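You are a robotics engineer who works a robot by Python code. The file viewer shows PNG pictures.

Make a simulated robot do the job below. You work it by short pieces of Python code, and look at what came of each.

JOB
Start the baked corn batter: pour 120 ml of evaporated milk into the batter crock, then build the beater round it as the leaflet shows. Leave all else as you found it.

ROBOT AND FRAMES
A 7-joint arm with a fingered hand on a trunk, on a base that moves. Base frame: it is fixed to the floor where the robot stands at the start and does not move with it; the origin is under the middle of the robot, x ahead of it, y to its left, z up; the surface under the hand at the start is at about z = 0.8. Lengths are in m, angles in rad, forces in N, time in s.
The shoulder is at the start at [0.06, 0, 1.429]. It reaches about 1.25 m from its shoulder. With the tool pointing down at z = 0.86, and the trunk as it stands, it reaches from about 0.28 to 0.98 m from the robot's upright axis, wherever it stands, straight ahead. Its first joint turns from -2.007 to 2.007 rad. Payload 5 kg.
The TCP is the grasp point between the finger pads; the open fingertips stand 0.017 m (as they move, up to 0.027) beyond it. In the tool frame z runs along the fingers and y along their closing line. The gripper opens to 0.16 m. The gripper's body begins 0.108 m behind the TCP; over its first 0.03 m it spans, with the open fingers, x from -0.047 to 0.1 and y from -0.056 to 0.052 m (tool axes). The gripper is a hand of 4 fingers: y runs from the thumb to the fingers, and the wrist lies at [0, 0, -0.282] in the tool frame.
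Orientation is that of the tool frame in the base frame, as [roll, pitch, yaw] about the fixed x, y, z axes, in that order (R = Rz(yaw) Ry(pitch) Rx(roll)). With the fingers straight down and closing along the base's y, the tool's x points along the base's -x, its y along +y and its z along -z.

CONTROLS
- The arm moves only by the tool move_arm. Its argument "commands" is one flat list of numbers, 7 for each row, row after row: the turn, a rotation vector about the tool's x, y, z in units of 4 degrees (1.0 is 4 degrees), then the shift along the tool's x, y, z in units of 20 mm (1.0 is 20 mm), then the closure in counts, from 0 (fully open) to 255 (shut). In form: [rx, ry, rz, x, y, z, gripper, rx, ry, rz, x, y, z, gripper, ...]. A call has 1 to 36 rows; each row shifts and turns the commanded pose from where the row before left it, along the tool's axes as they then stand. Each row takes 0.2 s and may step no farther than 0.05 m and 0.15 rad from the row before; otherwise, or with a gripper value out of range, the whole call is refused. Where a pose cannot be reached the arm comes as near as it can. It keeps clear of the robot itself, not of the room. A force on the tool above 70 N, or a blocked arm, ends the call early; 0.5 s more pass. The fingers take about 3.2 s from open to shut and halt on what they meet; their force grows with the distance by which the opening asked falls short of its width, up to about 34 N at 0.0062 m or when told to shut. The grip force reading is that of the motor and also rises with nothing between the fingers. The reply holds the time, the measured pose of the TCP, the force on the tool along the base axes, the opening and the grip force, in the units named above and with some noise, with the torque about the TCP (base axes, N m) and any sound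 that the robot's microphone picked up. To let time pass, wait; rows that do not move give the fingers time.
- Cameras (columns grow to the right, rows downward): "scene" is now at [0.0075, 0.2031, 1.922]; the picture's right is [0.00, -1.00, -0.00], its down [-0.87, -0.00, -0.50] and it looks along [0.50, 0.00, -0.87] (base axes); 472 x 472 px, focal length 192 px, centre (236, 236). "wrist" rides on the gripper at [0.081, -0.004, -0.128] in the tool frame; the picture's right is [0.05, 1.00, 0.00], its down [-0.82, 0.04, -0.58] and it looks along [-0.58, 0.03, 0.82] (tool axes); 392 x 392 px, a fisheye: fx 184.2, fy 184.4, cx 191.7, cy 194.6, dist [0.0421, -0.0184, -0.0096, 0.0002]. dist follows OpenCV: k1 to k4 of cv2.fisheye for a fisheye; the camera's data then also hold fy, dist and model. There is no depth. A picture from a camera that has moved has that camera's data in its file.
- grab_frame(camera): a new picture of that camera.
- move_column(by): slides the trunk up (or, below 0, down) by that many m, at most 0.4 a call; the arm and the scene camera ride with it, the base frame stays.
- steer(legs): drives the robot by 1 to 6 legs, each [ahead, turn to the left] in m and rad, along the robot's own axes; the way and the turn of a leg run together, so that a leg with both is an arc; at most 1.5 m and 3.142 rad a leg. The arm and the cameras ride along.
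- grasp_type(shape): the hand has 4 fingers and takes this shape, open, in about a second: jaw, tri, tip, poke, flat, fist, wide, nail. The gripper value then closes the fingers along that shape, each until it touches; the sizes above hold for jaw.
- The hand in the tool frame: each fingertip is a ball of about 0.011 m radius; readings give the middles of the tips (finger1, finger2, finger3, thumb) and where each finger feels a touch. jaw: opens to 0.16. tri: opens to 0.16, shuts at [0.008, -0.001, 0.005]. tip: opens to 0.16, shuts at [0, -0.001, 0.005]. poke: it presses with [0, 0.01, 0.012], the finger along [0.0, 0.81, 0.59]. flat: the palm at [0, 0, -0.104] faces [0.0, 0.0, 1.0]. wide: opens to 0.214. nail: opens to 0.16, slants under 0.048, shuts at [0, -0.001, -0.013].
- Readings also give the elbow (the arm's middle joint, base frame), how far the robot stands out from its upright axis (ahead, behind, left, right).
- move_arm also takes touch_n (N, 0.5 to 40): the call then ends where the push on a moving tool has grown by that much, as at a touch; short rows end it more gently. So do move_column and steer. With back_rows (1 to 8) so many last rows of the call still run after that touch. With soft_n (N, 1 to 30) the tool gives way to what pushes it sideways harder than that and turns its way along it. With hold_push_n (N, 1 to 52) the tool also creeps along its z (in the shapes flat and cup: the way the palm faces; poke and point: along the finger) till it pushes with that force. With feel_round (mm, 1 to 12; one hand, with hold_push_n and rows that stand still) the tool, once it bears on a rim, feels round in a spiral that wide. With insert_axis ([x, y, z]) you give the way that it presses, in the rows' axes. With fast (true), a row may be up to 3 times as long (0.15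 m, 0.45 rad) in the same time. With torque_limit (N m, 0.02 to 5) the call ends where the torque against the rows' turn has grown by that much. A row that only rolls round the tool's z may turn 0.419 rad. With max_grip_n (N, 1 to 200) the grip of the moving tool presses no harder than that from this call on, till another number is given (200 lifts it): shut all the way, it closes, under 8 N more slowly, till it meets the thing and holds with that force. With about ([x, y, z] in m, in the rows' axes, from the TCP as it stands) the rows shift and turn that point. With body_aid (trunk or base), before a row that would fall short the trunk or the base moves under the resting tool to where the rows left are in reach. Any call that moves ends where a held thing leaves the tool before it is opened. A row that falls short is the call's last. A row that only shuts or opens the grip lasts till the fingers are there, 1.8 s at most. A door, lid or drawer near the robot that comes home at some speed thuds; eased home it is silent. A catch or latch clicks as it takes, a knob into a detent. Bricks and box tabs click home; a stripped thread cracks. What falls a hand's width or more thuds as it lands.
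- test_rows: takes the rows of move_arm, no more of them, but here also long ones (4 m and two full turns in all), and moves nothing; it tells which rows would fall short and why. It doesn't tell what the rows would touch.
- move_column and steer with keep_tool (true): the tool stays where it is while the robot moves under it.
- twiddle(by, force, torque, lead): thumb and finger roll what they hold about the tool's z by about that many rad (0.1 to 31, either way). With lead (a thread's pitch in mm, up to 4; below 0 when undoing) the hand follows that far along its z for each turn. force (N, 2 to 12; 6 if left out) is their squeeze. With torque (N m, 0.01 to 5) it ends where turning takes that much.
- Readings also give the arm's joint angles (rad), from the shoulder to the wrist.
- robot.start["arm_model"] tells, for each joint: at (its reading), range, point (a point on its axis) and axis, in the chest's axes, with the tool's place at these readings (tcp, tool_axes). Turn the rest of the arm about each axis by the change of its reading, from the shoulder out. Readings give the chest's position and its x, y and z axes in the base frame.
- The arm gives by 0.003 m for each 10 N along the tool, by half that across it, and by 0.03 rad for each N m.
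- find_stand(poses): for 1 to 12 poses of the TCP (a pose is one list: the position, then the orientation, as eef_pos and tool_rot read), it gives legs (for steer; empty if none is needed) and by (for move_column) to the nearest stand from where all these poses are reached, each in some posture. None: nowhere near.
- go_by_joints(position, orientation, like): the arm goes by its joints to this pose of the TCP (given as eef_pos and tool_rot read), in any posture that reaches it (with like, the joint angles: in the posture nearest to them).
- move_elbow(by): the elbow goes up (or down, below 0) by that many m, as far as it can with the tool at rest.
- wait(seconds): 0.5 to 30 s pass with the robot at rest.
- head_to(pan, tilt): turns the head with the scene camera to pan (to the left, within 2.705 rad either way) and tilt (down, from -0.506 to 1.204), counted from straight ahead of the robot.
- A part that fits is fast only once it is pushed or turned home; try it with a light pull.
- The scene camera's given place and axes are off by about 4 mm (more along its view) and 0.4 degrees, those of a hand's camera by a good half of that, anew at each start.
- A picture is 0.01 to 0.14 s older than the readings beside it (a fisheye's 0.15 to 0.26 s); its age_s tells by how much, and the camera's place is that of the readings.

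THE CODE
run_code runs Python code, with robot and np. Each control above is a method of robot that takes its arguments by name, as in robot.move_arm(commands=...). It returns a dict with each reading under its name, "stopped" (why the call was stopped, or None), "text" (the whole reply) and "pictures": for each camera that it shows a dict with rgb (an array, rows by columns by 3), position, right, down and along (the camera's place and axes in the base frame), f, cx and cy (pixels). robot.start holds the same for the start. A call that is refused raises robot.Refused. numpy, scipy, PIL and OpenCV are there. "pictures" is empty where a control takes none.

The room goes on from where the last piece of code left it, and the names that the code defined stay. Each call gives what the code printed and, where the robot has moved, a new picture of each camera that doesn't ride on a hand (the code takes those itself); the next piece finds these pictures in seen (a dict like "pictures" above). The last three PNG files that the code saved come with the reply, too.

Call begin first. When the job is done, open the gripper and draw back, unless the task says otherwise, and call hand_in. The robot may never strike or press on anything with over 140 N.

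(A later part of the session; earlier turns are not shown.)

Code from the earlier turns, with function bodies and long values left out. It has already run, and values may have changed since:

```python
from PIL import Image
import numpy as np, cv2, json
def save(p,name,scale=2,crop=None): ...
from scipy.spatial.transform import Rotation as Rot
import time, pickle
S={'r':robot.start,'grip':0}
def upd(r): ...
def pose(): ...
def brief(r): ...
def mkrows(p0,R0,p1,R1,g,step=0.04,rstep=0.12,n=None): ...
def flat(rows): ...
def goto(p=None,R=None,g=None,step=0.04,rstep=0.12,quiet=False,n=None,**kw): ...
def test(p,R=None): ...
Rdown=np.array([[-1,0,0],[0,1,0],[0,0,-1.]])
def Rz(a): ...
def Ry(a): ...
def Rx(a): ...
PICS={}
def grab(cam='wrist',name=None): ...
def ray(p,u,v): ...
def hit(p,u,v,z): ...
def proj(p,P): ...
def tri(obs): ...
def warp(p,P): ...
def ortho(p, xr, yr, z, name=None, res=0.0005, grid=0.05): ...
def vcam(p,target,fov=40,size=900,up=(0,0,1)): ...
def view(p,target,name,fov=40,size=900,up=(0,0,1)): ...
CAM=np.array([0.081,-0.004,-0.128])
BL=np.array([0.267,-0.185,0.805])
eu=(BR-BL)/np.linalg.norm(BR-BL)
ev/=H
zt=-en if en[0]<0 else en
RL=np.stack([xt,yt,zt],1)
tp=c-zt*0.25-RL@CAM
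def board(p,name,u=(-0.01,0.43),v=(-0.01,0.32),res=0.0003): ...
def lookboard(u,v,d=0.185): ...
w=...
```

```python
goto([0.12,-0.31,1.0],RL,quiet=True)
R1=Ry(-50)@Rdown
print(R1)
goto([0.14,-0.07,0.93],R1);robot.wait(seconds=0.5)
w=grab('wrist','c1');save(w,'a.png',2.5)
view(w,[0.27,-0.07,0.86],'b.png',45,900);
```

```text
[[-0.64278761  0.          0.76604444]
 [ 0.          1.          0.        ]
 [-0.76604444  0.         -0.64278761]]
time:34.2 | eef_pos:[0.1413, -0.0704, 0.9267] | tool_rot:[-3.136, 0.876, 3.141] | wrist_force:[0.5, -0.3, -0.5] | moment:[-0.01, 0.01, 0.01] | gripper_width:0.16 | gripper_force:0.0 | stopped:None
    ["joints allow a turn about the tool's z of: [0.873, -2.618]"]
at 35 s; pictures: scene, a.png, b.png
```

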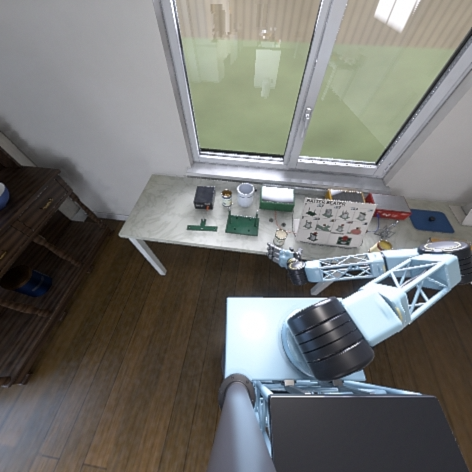

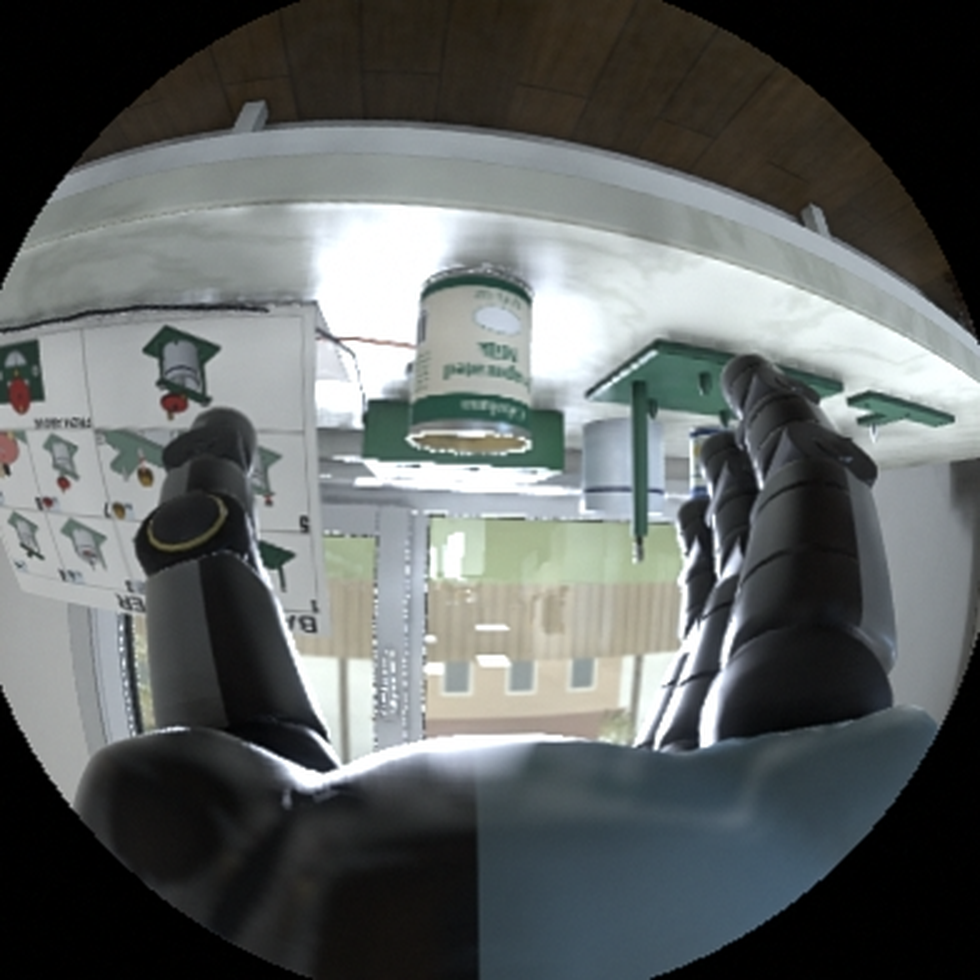

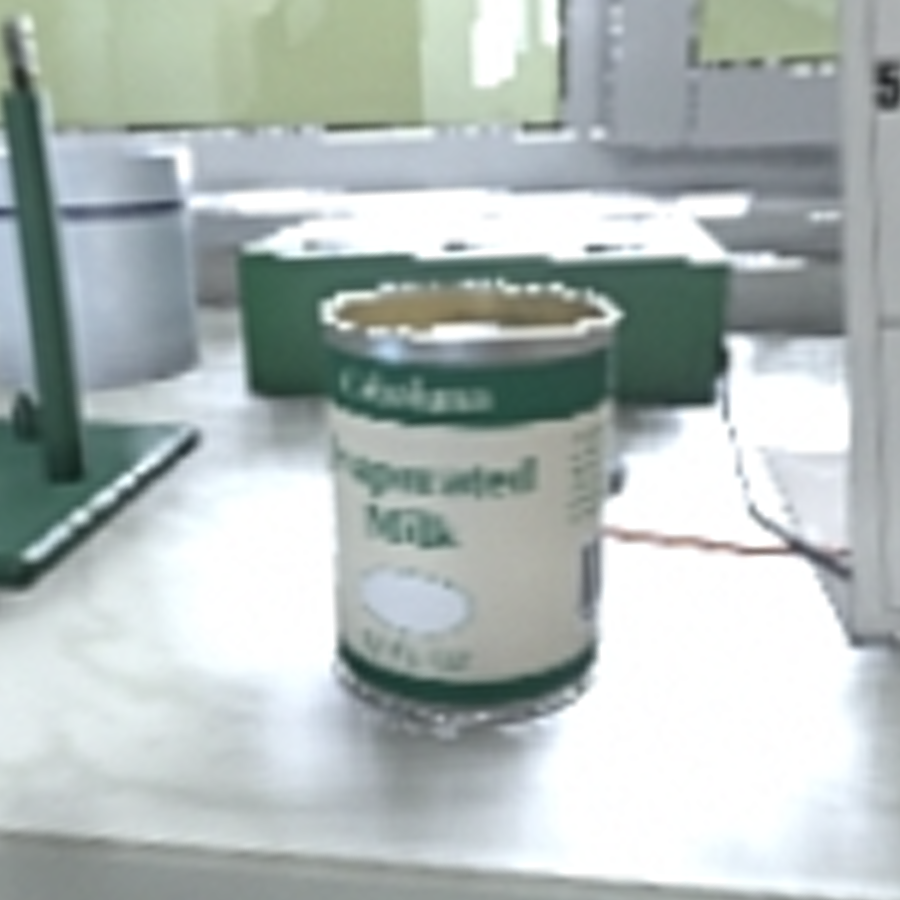

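```python
goto([0.1,-0.07,1.15],R1,quiet=True)
goto([0.1,0.0,1.15],Rdown)
r=upd(robot.steer(legs=[[0.2,0]]));print(r['robot x, y, heading'])
goto([0.36,0.0,1.1],Rdown);robot.wait(seconds=0.5)
w=grab('wrist','t1');save(w,'a.png',2.5)
goto([0.40,0.25,1.1],Rdown);robot.wait(seconds=0.5)
w=grab('wrist','t2');save(w,'b.png',2.5)
```

```text
time:36.4 | eef_pos:[0.1259, -0.0667, 1.02] | tool_rot:[3.141, 0.818, 3.138] | wrist_force:[0.8, -0.4, 0.5] | moment:[0.0, 0.01, 0.0] | gripper_width:0.16 | gripper_force:0.0 | stopped:None
    ['out of reach, approached as far as the arm can: row 1 (row 1: joint 4 at its end (1 is at the shoulder); short by 0.011 m and 0.052 rad)', "joints allow a turn about the tool's z of: [1.222, -2.793]"]
[-0.2152, 0.0021, 0.022]
time:43.6 | eef_pos:[0.3589, 0.0002, 1.1003] | tool_rot:[3.139, 0.002, -3.141] | wrist_force:[0.1, -0.1, -0.3] | moment:[-0.03, 0.01, 0.0] | gripper_width:0.16 | gripper_force:0.0 | stopped:None
    ["joints allow a turn about the tool's z of: [5.76, -2.443]"]
time:46.0 | eef_pos:[0.4013, 0.2527, 1.0978] | tool_rot:[-3.137, 0.0, 3.141] | wrist_force:[0.1, 0.1, -0.3] | moment:[0.0, 0.01, -0.02] | gripper_width:0.16 | gripper_force:0.0 | stopped:None
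    ["joints allow a turn about the tool's z of: [5.061, -2.793]"]
at 46 s; pictures: scene, a.png, b.png
```

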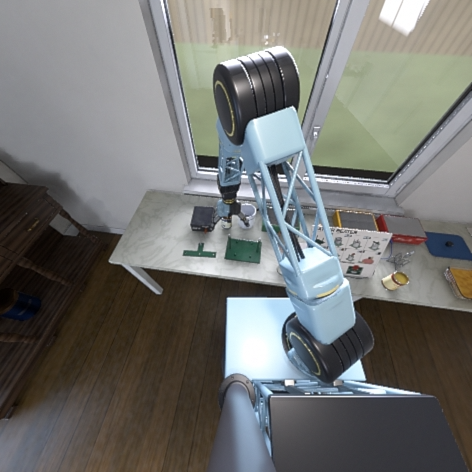

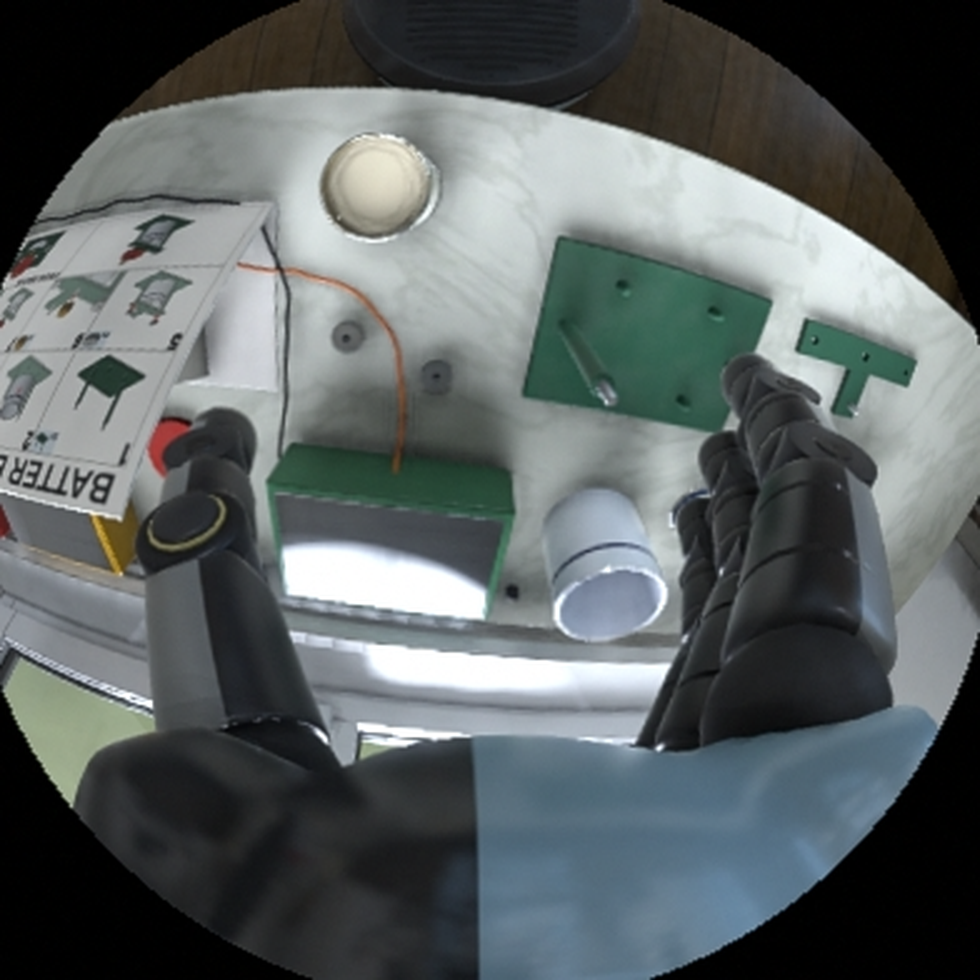

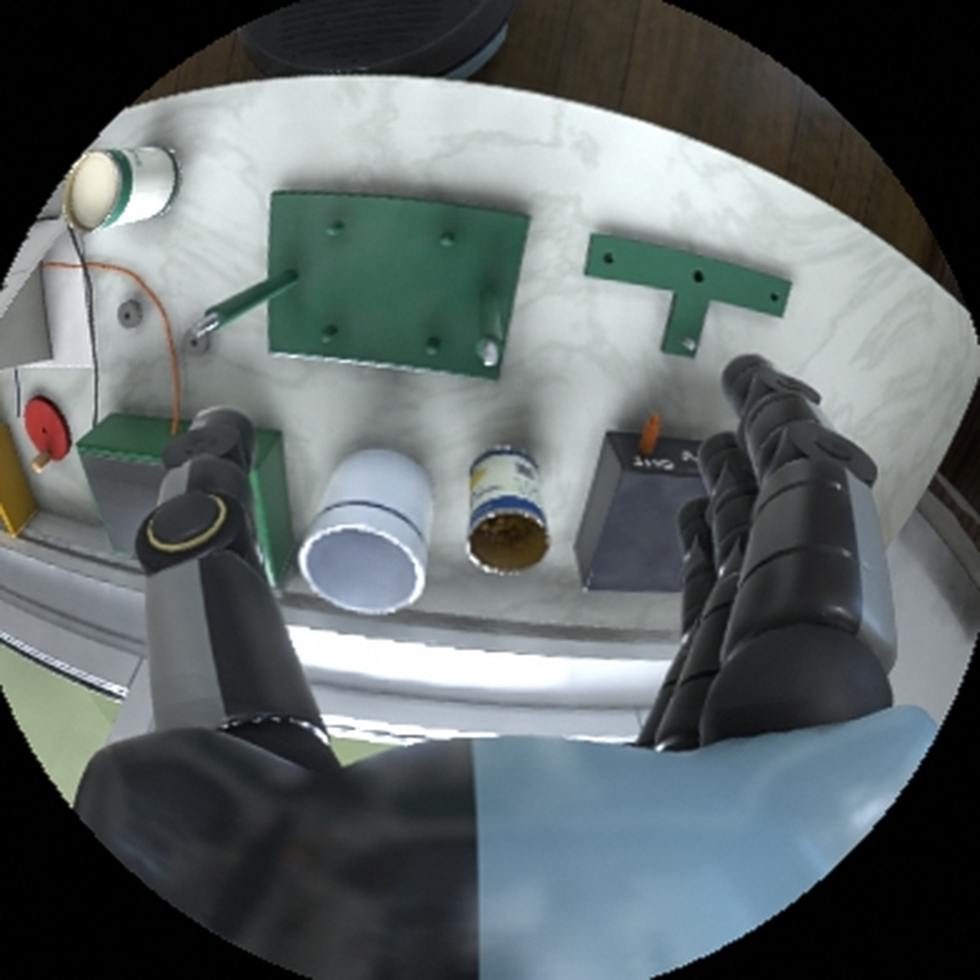

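```python
def reach(p,R):
    p0,R0=pose()
    rows=mkrows(p0,R0,np.array(p,float),R,S['grip'],0.05,0.15)
    if len(rows)>36: rows=mkrows(p0,R0,np.array(p,float),R,S['grip'],n=36)
    t=robot.test_rows(commands=flat(rows))['text']
    return t.startswith('every row is in reach'),t
def go(p=None,R=None,**kw):
    p0,R0=pose()
    if p is None:p=p0
    if R is None:R=R0
    ok,t=reach(p,R)
    if not ok: raise RuntimeError(t)
    return goto(p,R,**kw)
def shot(name,t=0.5,cam='wrist'):
    upd(robot.wait(seconds=t));p=grab(cam,name);p['tcp']=pose();return p
go([0.58,0.15,1.1],Rdown)
w=shot('t3');save(w,'a.png',2.5)
go([0.58,0.0,1.1],Rdown)
w=shot('t4');save(w,'b.png',2.5)
print(S['r']['text'])
```

```text
time:48.1 | eef_pos:[0.5781, 0.1481, 1.0996] | tool_rot:[3.141, -0.005, 3.141] | wrist_force:[0.5, 0.2, 0.3] | moment:[-0.03, 0.01, -0.01] | gripper_width:0.16 | gripper_force:0.1 | stopped:None
    ["joints allow a turn about the tool's z of: [5.061, -2.269]"]
time:49.8 | eef_pos:[0.5821, -0.0025, 1.1032] | tool_rot:[3.135, -0.001, -3.137] | wrist_force:[-0.1, 0.2, -0.5] | moment:[0.05, 0.04, 0.0] | gripper_width:0.16 | gripper_force:0.0 | stopped:None
    ["joints allow a turn about the tool's z of: [5.411, -2.094]"]
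time: 50.3
eef_pos: [0.5821, -0.0026, 1.103]
tool_rot: [3.138, 0.001, -3.139]
wrist_force: [0.0, 0.9, -0.5]
mean force: [-0.28, 0.08, 0.0]
moment: [0.0, -0.02, 0.03]
gripper_width: 0.16
gripper_force: 0.0
shape: jaw
fingertips: [[0.0298, 0.0906, 0.0056], [0.0004, 0.09, 0.0059], [-0.0296, 0.0902, 0.0063], [0.0003, -0.0932, 0.0039]]
joint angles: [-0.065, 0.878, -0.138, 1.587, 0.175, 0.688, -1.712]
elbow: [0.2584, 0.0313, 1.7137]
trunk travel left (down, up): [-0.784, 0.206]
robot x, y, heading: [-0.2157, 0.0021, 0.022]
stands out: [0.854, 0.31, 0.35, 0.35]
chest position: [-0.2124, 0.0004, 1.4266]
chest axes: [[0.9998, 0.0213, -0.0001], [-0.0213, 0.9998, -0.0002], [0.0001, 0.0002, 1.0]]
head pan, tilt: [0.002, 1.0]
at 50 s; pictures: scene, a.png, b.png
```

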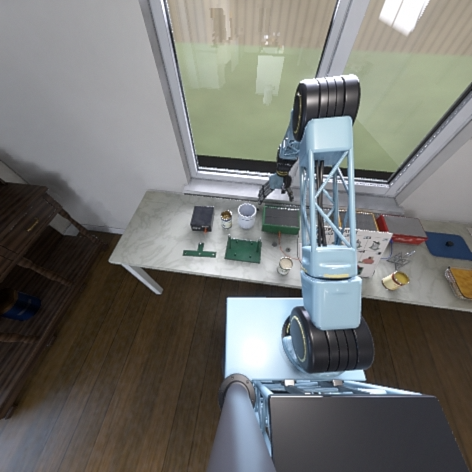

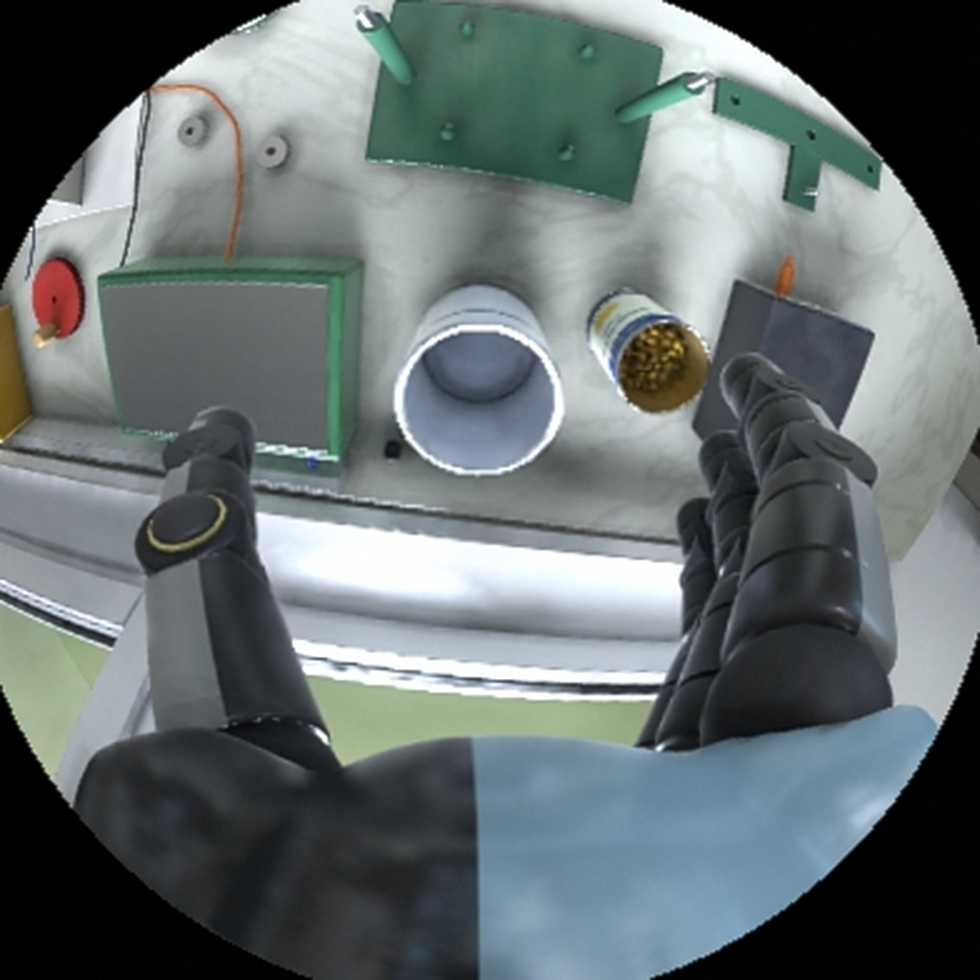

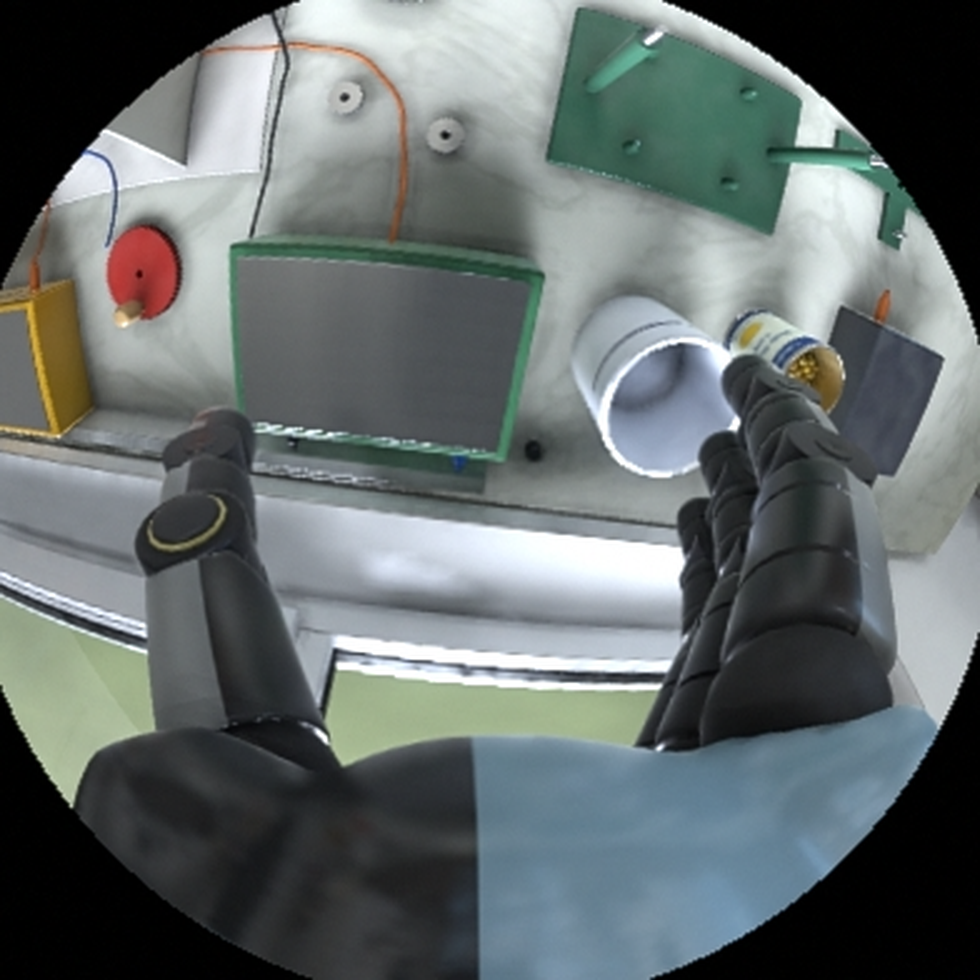

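```python
go([0.5,0.0,1.2],Rdown,quiet=True)
go([0.40,-0.6,1.2],Rdown,quiet=True)
w=shot('t5');save(w,'a.png',2.5)
go([0.33,-0.76,1.2],Rdown,quiet=True)
go([0.33,-0.76,1.1],Rdown)
w=shot('t6');save(w,'b.png',2.5)
```

```text
time:58.2 | eef_pos:[0.3298, -0.7605, 1.0964] | tool_rot:[-3.138, 0.001, 3.139] | wrist_force:[0.2, 0.7, -0.1] | moment:[0.0, -0.01, -0.02] | gripper_width:0.16 | gripper_force:0.2 | stopped:None
    ["joints allow a turn about the tool's z of: [5.934, -0.524]"]
at 59 s; pictures: scene, a.png, b.png
```

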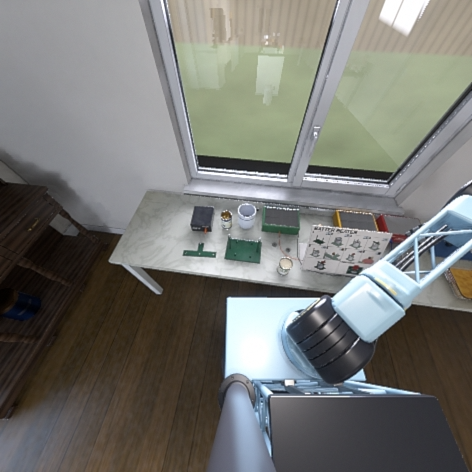

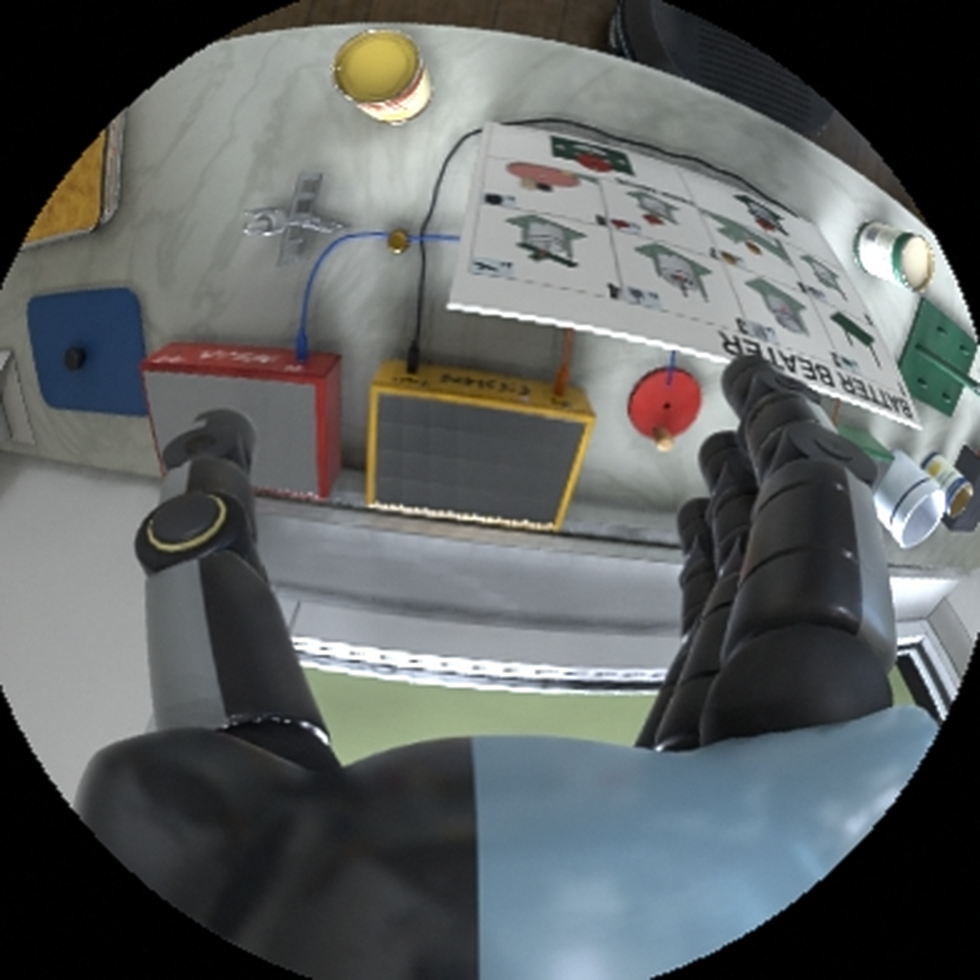

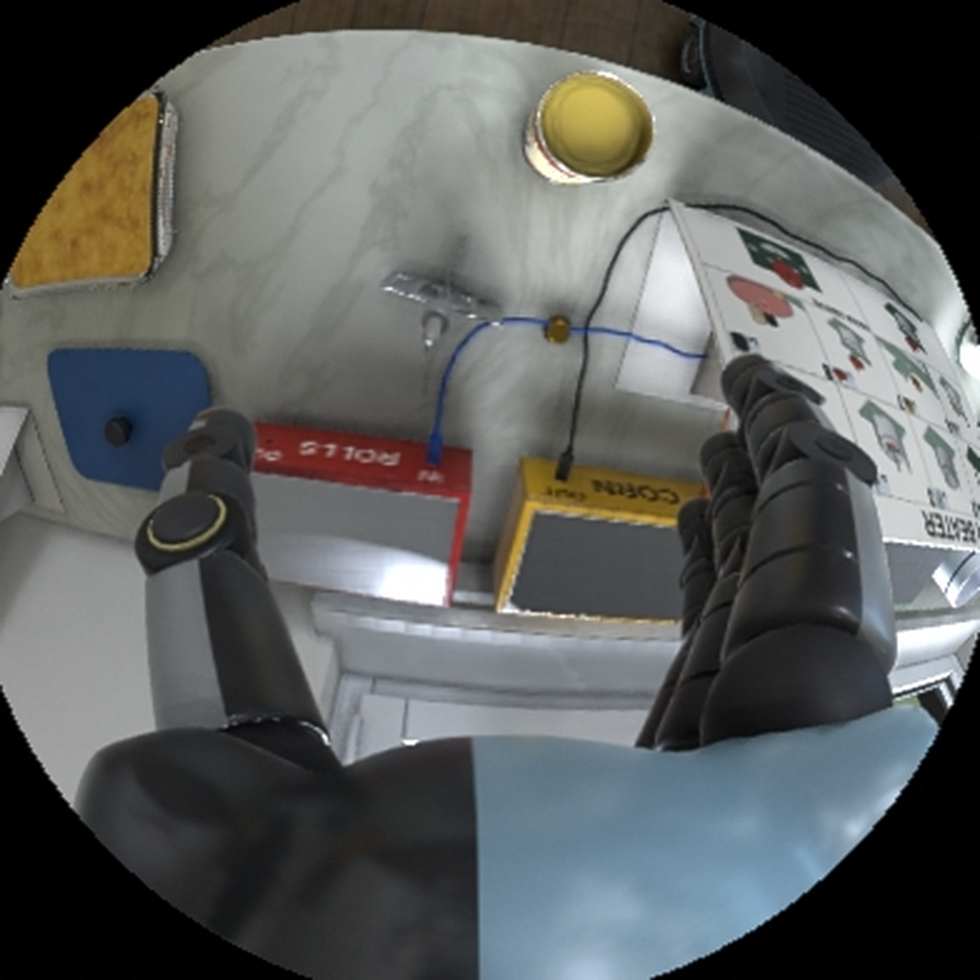

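```python
t5,t6=PICS['t5'],PICS['t6']
print('dasher tip',tri([(t5,246/2.5,232/2.5),(t6,429/2.5,349/2.5)]))
print('pinion',tri([(t5,398/2.5,241/2.5),(t6,558/2.5,330/2.5)]))
R2=Rz(0)@Ry(-30)@Rdown
go([0.24,-0.84,1.02],R2)
w=shot('d1');save(w,'a.png',2.5)
view(w,[0.36,-0.77,0.87],'b.png',60,900);
```

```text
dasher tip (array([ 0.33712995, -0.78929574,  0.96606875]), [0.358447360251711, 0.45821347665975454])
pinion (array([ 0.3646113 , -0.68808053,  0.81440273]), [0.30194945563107656, 0.38813188826228984])
time:60.5 | eef_pos:[0.2399, -0.8413, 1.0212] | tool_rot:[-3.136, 0.52, -3.14] | wrist_force:[-0.4, -0.4, -0.1] | moment:[0.0, 0.03, -0.01] | gripper_width:0.16 | gripper_force:0.0 | stopped:None
    ["joints allow a turn about the tool's z of: [6.283, -0.349]"]
at 61 s; pictures: scene, a.png, b.png
```

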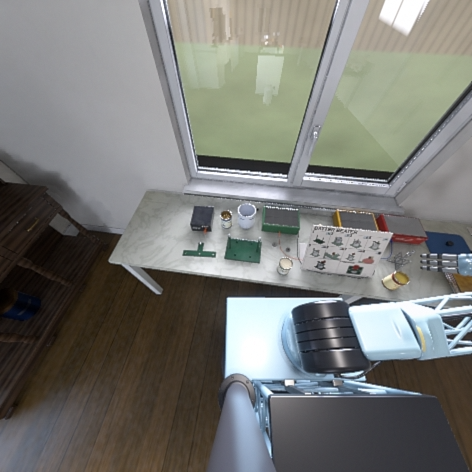

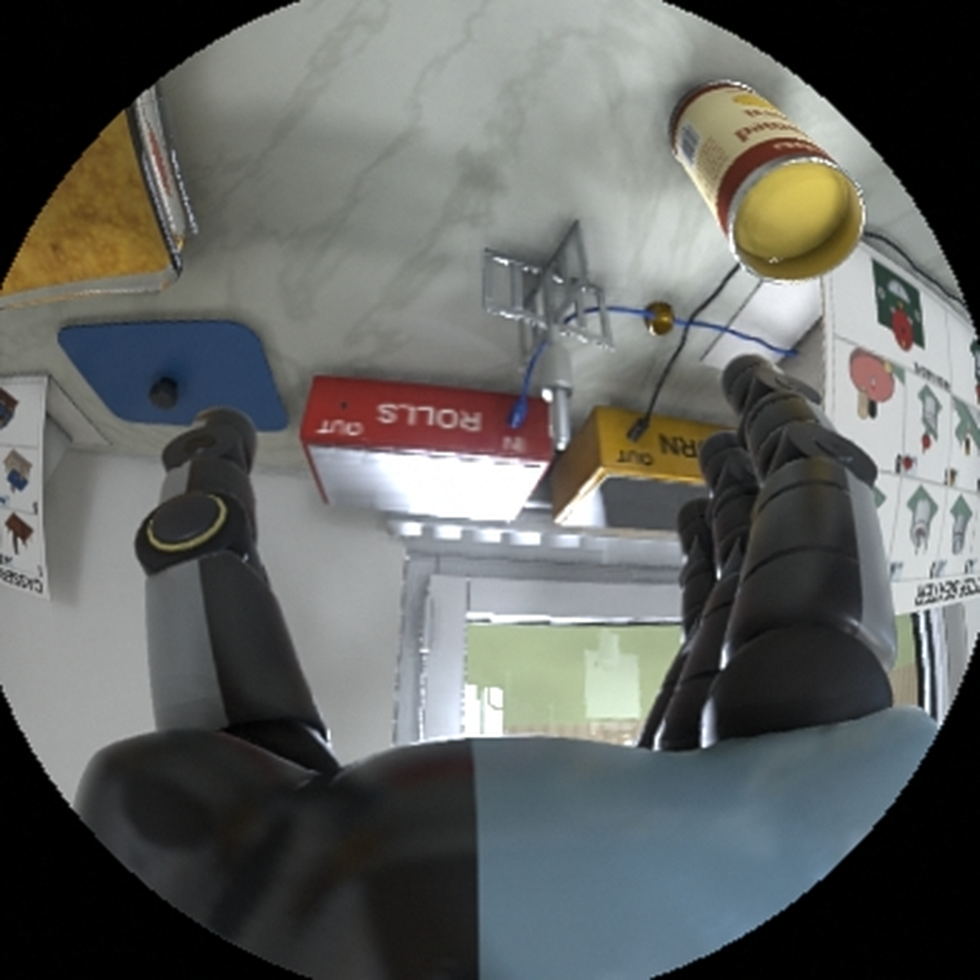

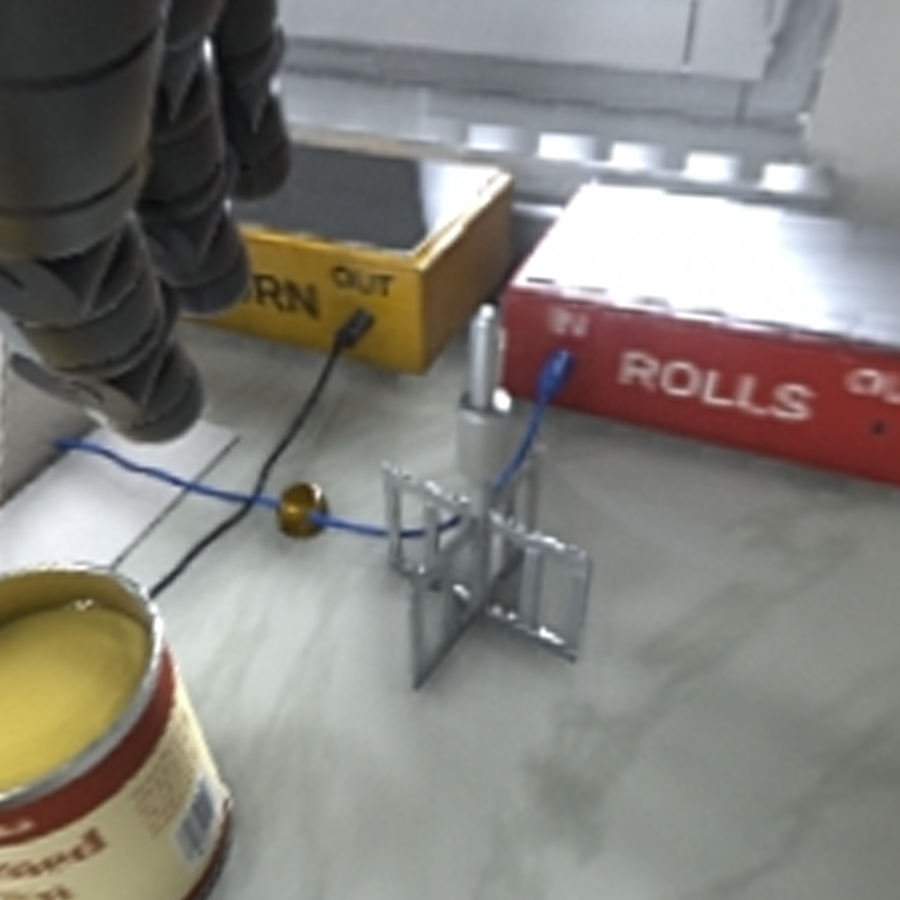

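```python
go([0.26,-0.8,1.2],Rdown,quiet=True)
go([0.40,-0.4,1.22],Rdown,quiet=True)
go([0.40,0.0,1.22],Rdown,quiet=True)
go([0.45,0.13,1.08],Rdown)
rs=[];ps=[]
t0=time.time()
for i in range(8):
    rs.append(upd(robot.wait(seconds=0.5)));ps.append(grab('wrist'))
print(time.time()-t0)
for r,p in zip(rs,ps): print(r['eef_pos'],r['tool_rot'],r['mean force'],p['position'],p['along'],p['right'])
print(np.std([p['rgb'].astype(float) for p in ps],0)[100:200,100:300].mean())
r=robot.grab_frame(camera='wrist');print(r.keys())
for i in range(3):
    r=robot.wait(seconds=10);print(r['mean force'],r['moment'],r['time'])
print(time.time()-t0)
```

```text
time:69.5 | eef_pos:[0.4505, 0.1254, 1.0779] | tool_rot:[-3.137, -0.007, -3.137] | wrist_force:[0.0, -0.1, -0.5] | moment:[-0.01, 0.01, 0.01] | gripper_width:0.16 | gripper_force:0.0 | stopped:None
    ["joints allow a turn about the tool's z of: [5.236, -2.618]"]
10.93117070198059
[0.4507, 0.1258, 1.0778] [-3.138, -0.004, -3.138] [-0.42, 0.3, 0.22] [0.3723 0.1209 1.2071] [ 0.5711  0.0294 -0.8204] [-0.0571  0.9984 -0.0041]
[0.4505, 0.1258, 1.0779] [-3.138, -0.004, -3.138] [0.09, -0.05, -0.1] [0.3721 0.1208 1.2072] [ 0.571   0.0293 -0.8205] [-0.057   0.9984 -0.0041]
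[0.4506, 0.1257, 1.0779] [-3.138, -0.004, -3.138] [0.16, -0.16, -0.04] [0.3722 0.1208 1.2072] [ 0.5711  0.0293 -0.8205] [-0.0571  0.9984 -0.0041]
[0.4505, 0.1257, 1.0779] [-3.138, -0.004, -3.138] [0.12, -0.02, -0.38] [0.3721 0.1208 1.2072] [ 0.571   0.0293 -0.8205] [-0.057   0.9984 -0.0041]
[0.4505, 0.1257, 1.0779] [-3.138, -0.004, -3.138] [-0.25, -0.01, -0.03] [0.3721 0.1208 1.2072] [ 0.571   0.0293 -0.8205] [-0.057   0.9984 -0.0041]
[0.4505, 0.1257, 1.0779] [-3.138, -0.004, -3.138] [-0.34, 0.06, -0.12] [0.3722 0.1208 1.2072] [ 0.571   0.0293 -0.8205] [-0.0571  0.9984 -0.0041]
[0.4506, 0.1257, 1.0779] [-3.138, -0.004, -3.138] [0.04, -0.35, -0.3] [0.3722 0.1208 1.2072] [ 0.571   0.0293 -0.8205] [-0.0571  0.9984 -0.0041]
[0.4505, 0.1257, 1.0779] [-3.138, -0.004, -3.138] [0.29, -0.35, -0.21] [0.3722 0.1208 1.2072] [ 0.571   0.0293 -0.8205] [-0.057   0.9984 -0.0041]
6.505124483210569
dict_keys(['stopped', 'text', 'taken', 'pictures'])
[0.06, -0.09, -0.02] [0.0, 0.01, 0.03] 83.6
[0.04, 0.02, 0.04] [0.0, 0.0, 0.0] 93.6
[0.01, -0.03, 0.11] [-0.04, 0.03, 0.02] 103.6
27.80164122581482
at 104 s; pictures: scene
```

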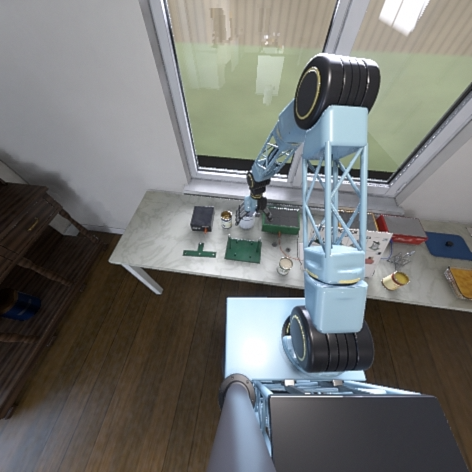

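```python
def err(p,R):
    p0,R0=pose();return np.round((p0-p)*1000,1),np.round(Rot.from_matrix(R0@R.T).as_rotvec()*1000,1)
def still(n=1,**kw):
    return upd(robot.move_arm(commands=flat([[0,0,0,0,0,0,S['grip']]]*n),**kw))
P=np.array([0.45,0.13,1.08])
still(2);print(err(P,Rdown))
for i in range(3):
    goto(P,Rdown,quiet=True);print(err(P,Rdown));upd(robot.wait(seconds=0.5));print('  ',err(P,Rdown))
for d in [(0.001,0,0),(0.001,0,0),(-0.001,0,0),(-0.001,0,0),(0,0.001,0),(0,0.001,0),(0,-0.001,0),(0,-0.001,0),(0,0,-0.001),(0,0,-0.001)]:
    upd(robot.move_arm(commands=flat([[0,0,0]+list(Rdown.T@np.array(d)/0.02)+[0]])));upd(robot.wait(seconds=0.5));print(d,err(P,Rdown))
```

```text
(array([ 0.6, -4.3, -2.1]), array([-3.6,  4. ,  3.6]))
(array([ 0.1,  0.8, -0.5]), array([ 3.6,  6. , -3.6]))
   (array([0.2, 1.1, 0.3]), array([ 4.6, -3. , -2.6]))
(array([-1.7,  0.2,  0.9]), array([-3.6,  5. , -2.6]))
   (array([-1.7,  0.2,  0.8]), array([-3.6,  5. , -2.6]))
(array([-0.8,  0.4,  2. ]), array([ 4.6, -2. ,  5.6]))
   (array([-0.8,  0.8,  1.7]), array([ 4.6, -2. ,  5.6]))
(0.001, 0, 0) (array([ 0.5,  0.9, -0.4]), array([ 4.6, -2. ,  5.6]))
(0.001, 0, 0) (array([1.7, 2.1, 1.7]), array([ 4.6, -2. ,  5.6]))
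(-0.001, 0, 0) (array([1.8, 2.4, 1.1]), array([ 4.6, -2. ,  5.6]))
(-0.001, 0, 0) (array([-1. ,  1.4,  1.3]), array([ 4.6, -2. ,  5.6]))
(0, 0.001, 0) (array([-0.6,  3.4,  0.2]), array([ 4.6, -2. ,  5.6]))
(0, 0.001, 0) (array([-0.9,  4.5,  1.1]), array([ 4.6, -2. ,  5.6]))
(0, -0.001, 0) (array([-0.8,  2.7,  1.6]), array([ 4.6, -2. ,  5.6]))
(0, -0.001, 0) (array([-0.1,  0.9,  1.7]), array([ 4.6, -2. ,  5.6]))
(0, 0, -0.001) (array([1.1, 1.1, 0.2]), array([ 4.6, -2. ,  5.6]))
(0, 0, -0.001) (array([ 0.4,  1.2, -1.4]), array([ 4.6, -2. ,  5.6]))
at 117 s; pictures: scene
```

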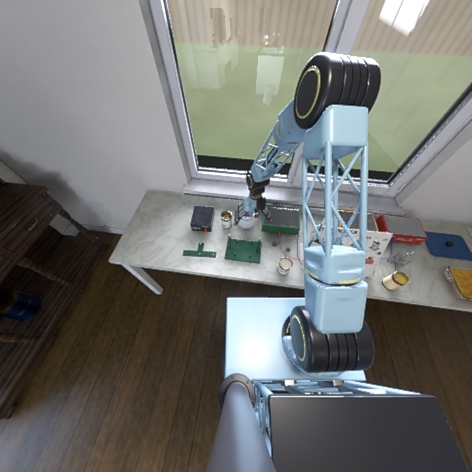

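```python
S['cmd']=(P+np.array([0.0005,0.001,-0.001]),Rot.from_rotvec([0.002,0.0,0.002]).as_matrix()@Rdown)
RES=[]
def sync(): S['cmd']=pose()
def goto(p=None,R=None,g=None,step=0.04,rstep=0.12,quiet=False,n=None,extra=0,**kw):
    p0,R0=S['cmd']
    if p is None:p=p0
    if R is None:R=R0
    if g is None:g=S['grip']
    p=np.array(p,float)
    rows=mkrows(p0,R0,p,R,g,step,rstep,n)+[[0,0,0,0,0,0,g]]*extra
    bad=False
    for i in range(0,len(rows),36):
        r=upd(robot.move_arm(commands=flat(rows[i:i+36]),**kw))
        S['grip']=g
        if r['stopped'] or 'out of reach' in r['text']: bad=True;break
    if bad or any(k in kw for k in('hold_push_n','soft_n','feel_round')): sync()
    else:
        S['cmd']=(p,R);RES.append(np.r_[err(p,R)])
    if not quiet or bad: brief(r)
    return r
def reach(p,R):
    p0,R0=S['cmd']
    rows=mkrows(p0,R0,np.array(p,float),R,S['grip'],0.05,0.15)
    if len(rows)>36: rows=mkrows(p0,R0,np.array(p,float),R,S['grip'],n=36)
    t=robot.test_rows(commands=flat(rows))['text']
    return t.startswith('every row is in reach'),t
def go(p=None,R=None,**kw):
    p0,R0=S['cmd']
    if p is None:p=p0
    if R is None:R=R0
    ok,t=reach(p,R)
    if not ok: raise RuntimeError(t)
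    return goto(p,R,**kw)
def shot(name,n=4,cam='wrist',t=0.6):
    upd(robot.wait(seconds=t));ps=[grab(cam) for i in range(n)]
    p=dict(ps[-1]);p['rgb']=np.round(np.mean([q['rgb'].astype(float) for q in ps],0)).astype(np.uint8)
    for k in('position','right','down','along'):p[k]=np.mean([q[k] for q in ps],0)
    p['raw']={k:p[k].copy() for k in('position','right','down','along')}
    p['tcp']=pose();p['q']=S['r']['joint angles'];p['tips']=S['r'].get('fingertips');PICS[name]=p
    if 'fix' in globals() and cam=='wrist': fix(p)
    return p
def Rt(yaw=0,pitch=0,roll=0):
    # pitch>0: fingers lean toward the side away from the camera
    return Rz(yaw)@Ry(-pitch)@Rdown@Rz(roll)
views=[((0.42,0.02,1.05),0,0),((0.42,0.2,1.05),0,0),((0.42,0.42,1.02),0,0),((0.33,0.2,1.05),0,25),((0.45,0.25,1.06),-45,0),((0.42,0.3,1.06),-90,0),((0.42,0.05,1.06),-90,0)]
for i,(p,y,pt) in enumerate(views):
    try:
        go(p,Rt(y,pt),quiet=True);shot(f'k{i}');print(i,RES[-1],S['r']['joint angles'])
    except RuntimeError as e: print(i,e)
```

```text
0 [-0.7  1.3  0.9 -0.6 -2.  -0.4] [0.117, 0.784, 0.159, 2.033, -0.342, 0.347, -1.229]
1 [ 1.9  1.7  2.  -5.6  0.  -6.6] [-0.202, 0.812, 0.141, 1.941, -0.272, 0.405, -0.997]
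2 [ 1.6  1.4 -0.9 -5.6 -1.  -2.6] [-0.522, 0.977, 0.127, 1.628, -0.211, 0.55, -0.771]
3 [ 0.1 -2.8  2.6  5.1 -3.7  4. ] [-0.922, 0.817, -0.483, 2.4, -0.215, -0.386, -0.698]
4 [-0.8  0.8  0.9  1.   1.8 -4.2] [-0.375, 0.836, -0.009, 1.824, 0.016, 0.48, -0.407]
5 [-0.3  2.   0.7  4.  -1.6 -3.8] [-0.602, 0.84, -0.185, 1.84, 0.302, 0.487, 0.232]
6 [-1.   0.4  1.5  3.  -1.6  2.2] [-0.168, 0.764, -0.127, 2.035, 0.255, 0.356, -0.141]
at 133 s; pictures: scene
```

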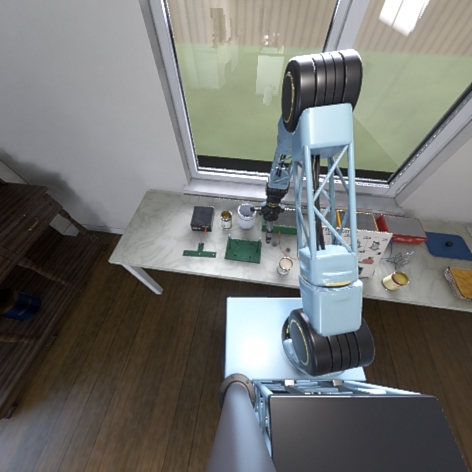

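```python
views=[((0.40,0.1,1.07),-135,0),((0.36,0.05,1.06),-180,0),((0.22,-0.02,1.06),-180,0),((0.36,0.22,1.06),-180,0),((0.36,0.42,1.02),-180,0),((0.55,0.16,1.06),-180,0),((0.45,0.1,1.06),-180,-35)]
for i,(p,y,pt) in enumerate(views):
    try:
        go(p,Rt(y,pt),quiet=True);shot(f'k{i+7}');print(i,RES[-1],S['r']['joint angles'])
    except RuntimeError as e: print(i,e)
def sheet(names,fn,cols=3,sc=1.3):
    ims=[cv2.resize(PICS[n]['rgb'],None,fx=sc,fy=sc,interpolation=cv2.INTER_CUBIC) for n in names]
    for im,n in zip(ims,names):cv2.putText(im,n,(5,20),0,0.7,(255,255,0),2)
    while len(ims)%cols:ims.append(ims[0]*0)
    Image.fromarray(np.vstack([np.hstack(ims[i:i+cols]) for i in range(0,len(ims),cols)])).save(fn)
ks=[k for k in PICS if k[0]=='k']
sheet(ks[:6],'a.png');sheet(ks[6:],'b.png')
```

```text
0 [-1.9  0.2 -0.7  2.4 -3.2  2.6] [-0.401, 0.754, -0.295, 2.075, 0.56, 0.384, 0.461]
1 [-3.4  0.1  0.8  1.6 -4.  -3. ] [-0.415, 0.757, -0.398, 2.189, 0.881, 0.353, 0.862]
2 [-1.2 -0.2  0.3  1.6 -6.   2. ] [0.119, 0.639, 0.044, 2.513, 0.983, -0.028, 0.524]
3 [-0.9  0.5 -2.8  0.6 -4.  -1. ] [-0.693, 0.791, -0.372, 2.075, 0.719, 0.401, 1.34]
4 [-1.1  4.3 -1.2 -3.6 -0.  -0. ] [-0.988, 0.977, -0.426, 1.773, 0.712, 0.55, 1.698]
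5 [-1.  -3.1  0.6  3.6  3.   1. ] [-0.51, 0.972, -0.45, 1.628, 0.607, 0.682, 1.342]
6 [-3.2  0.6 -0.2 -1.3 -0.1 -0.9] [0.051, 0.813, 0.271, 2.307, 0.436, -0.63, 1.227]
at 151 s; pictures: scene, a.png, b.png
```

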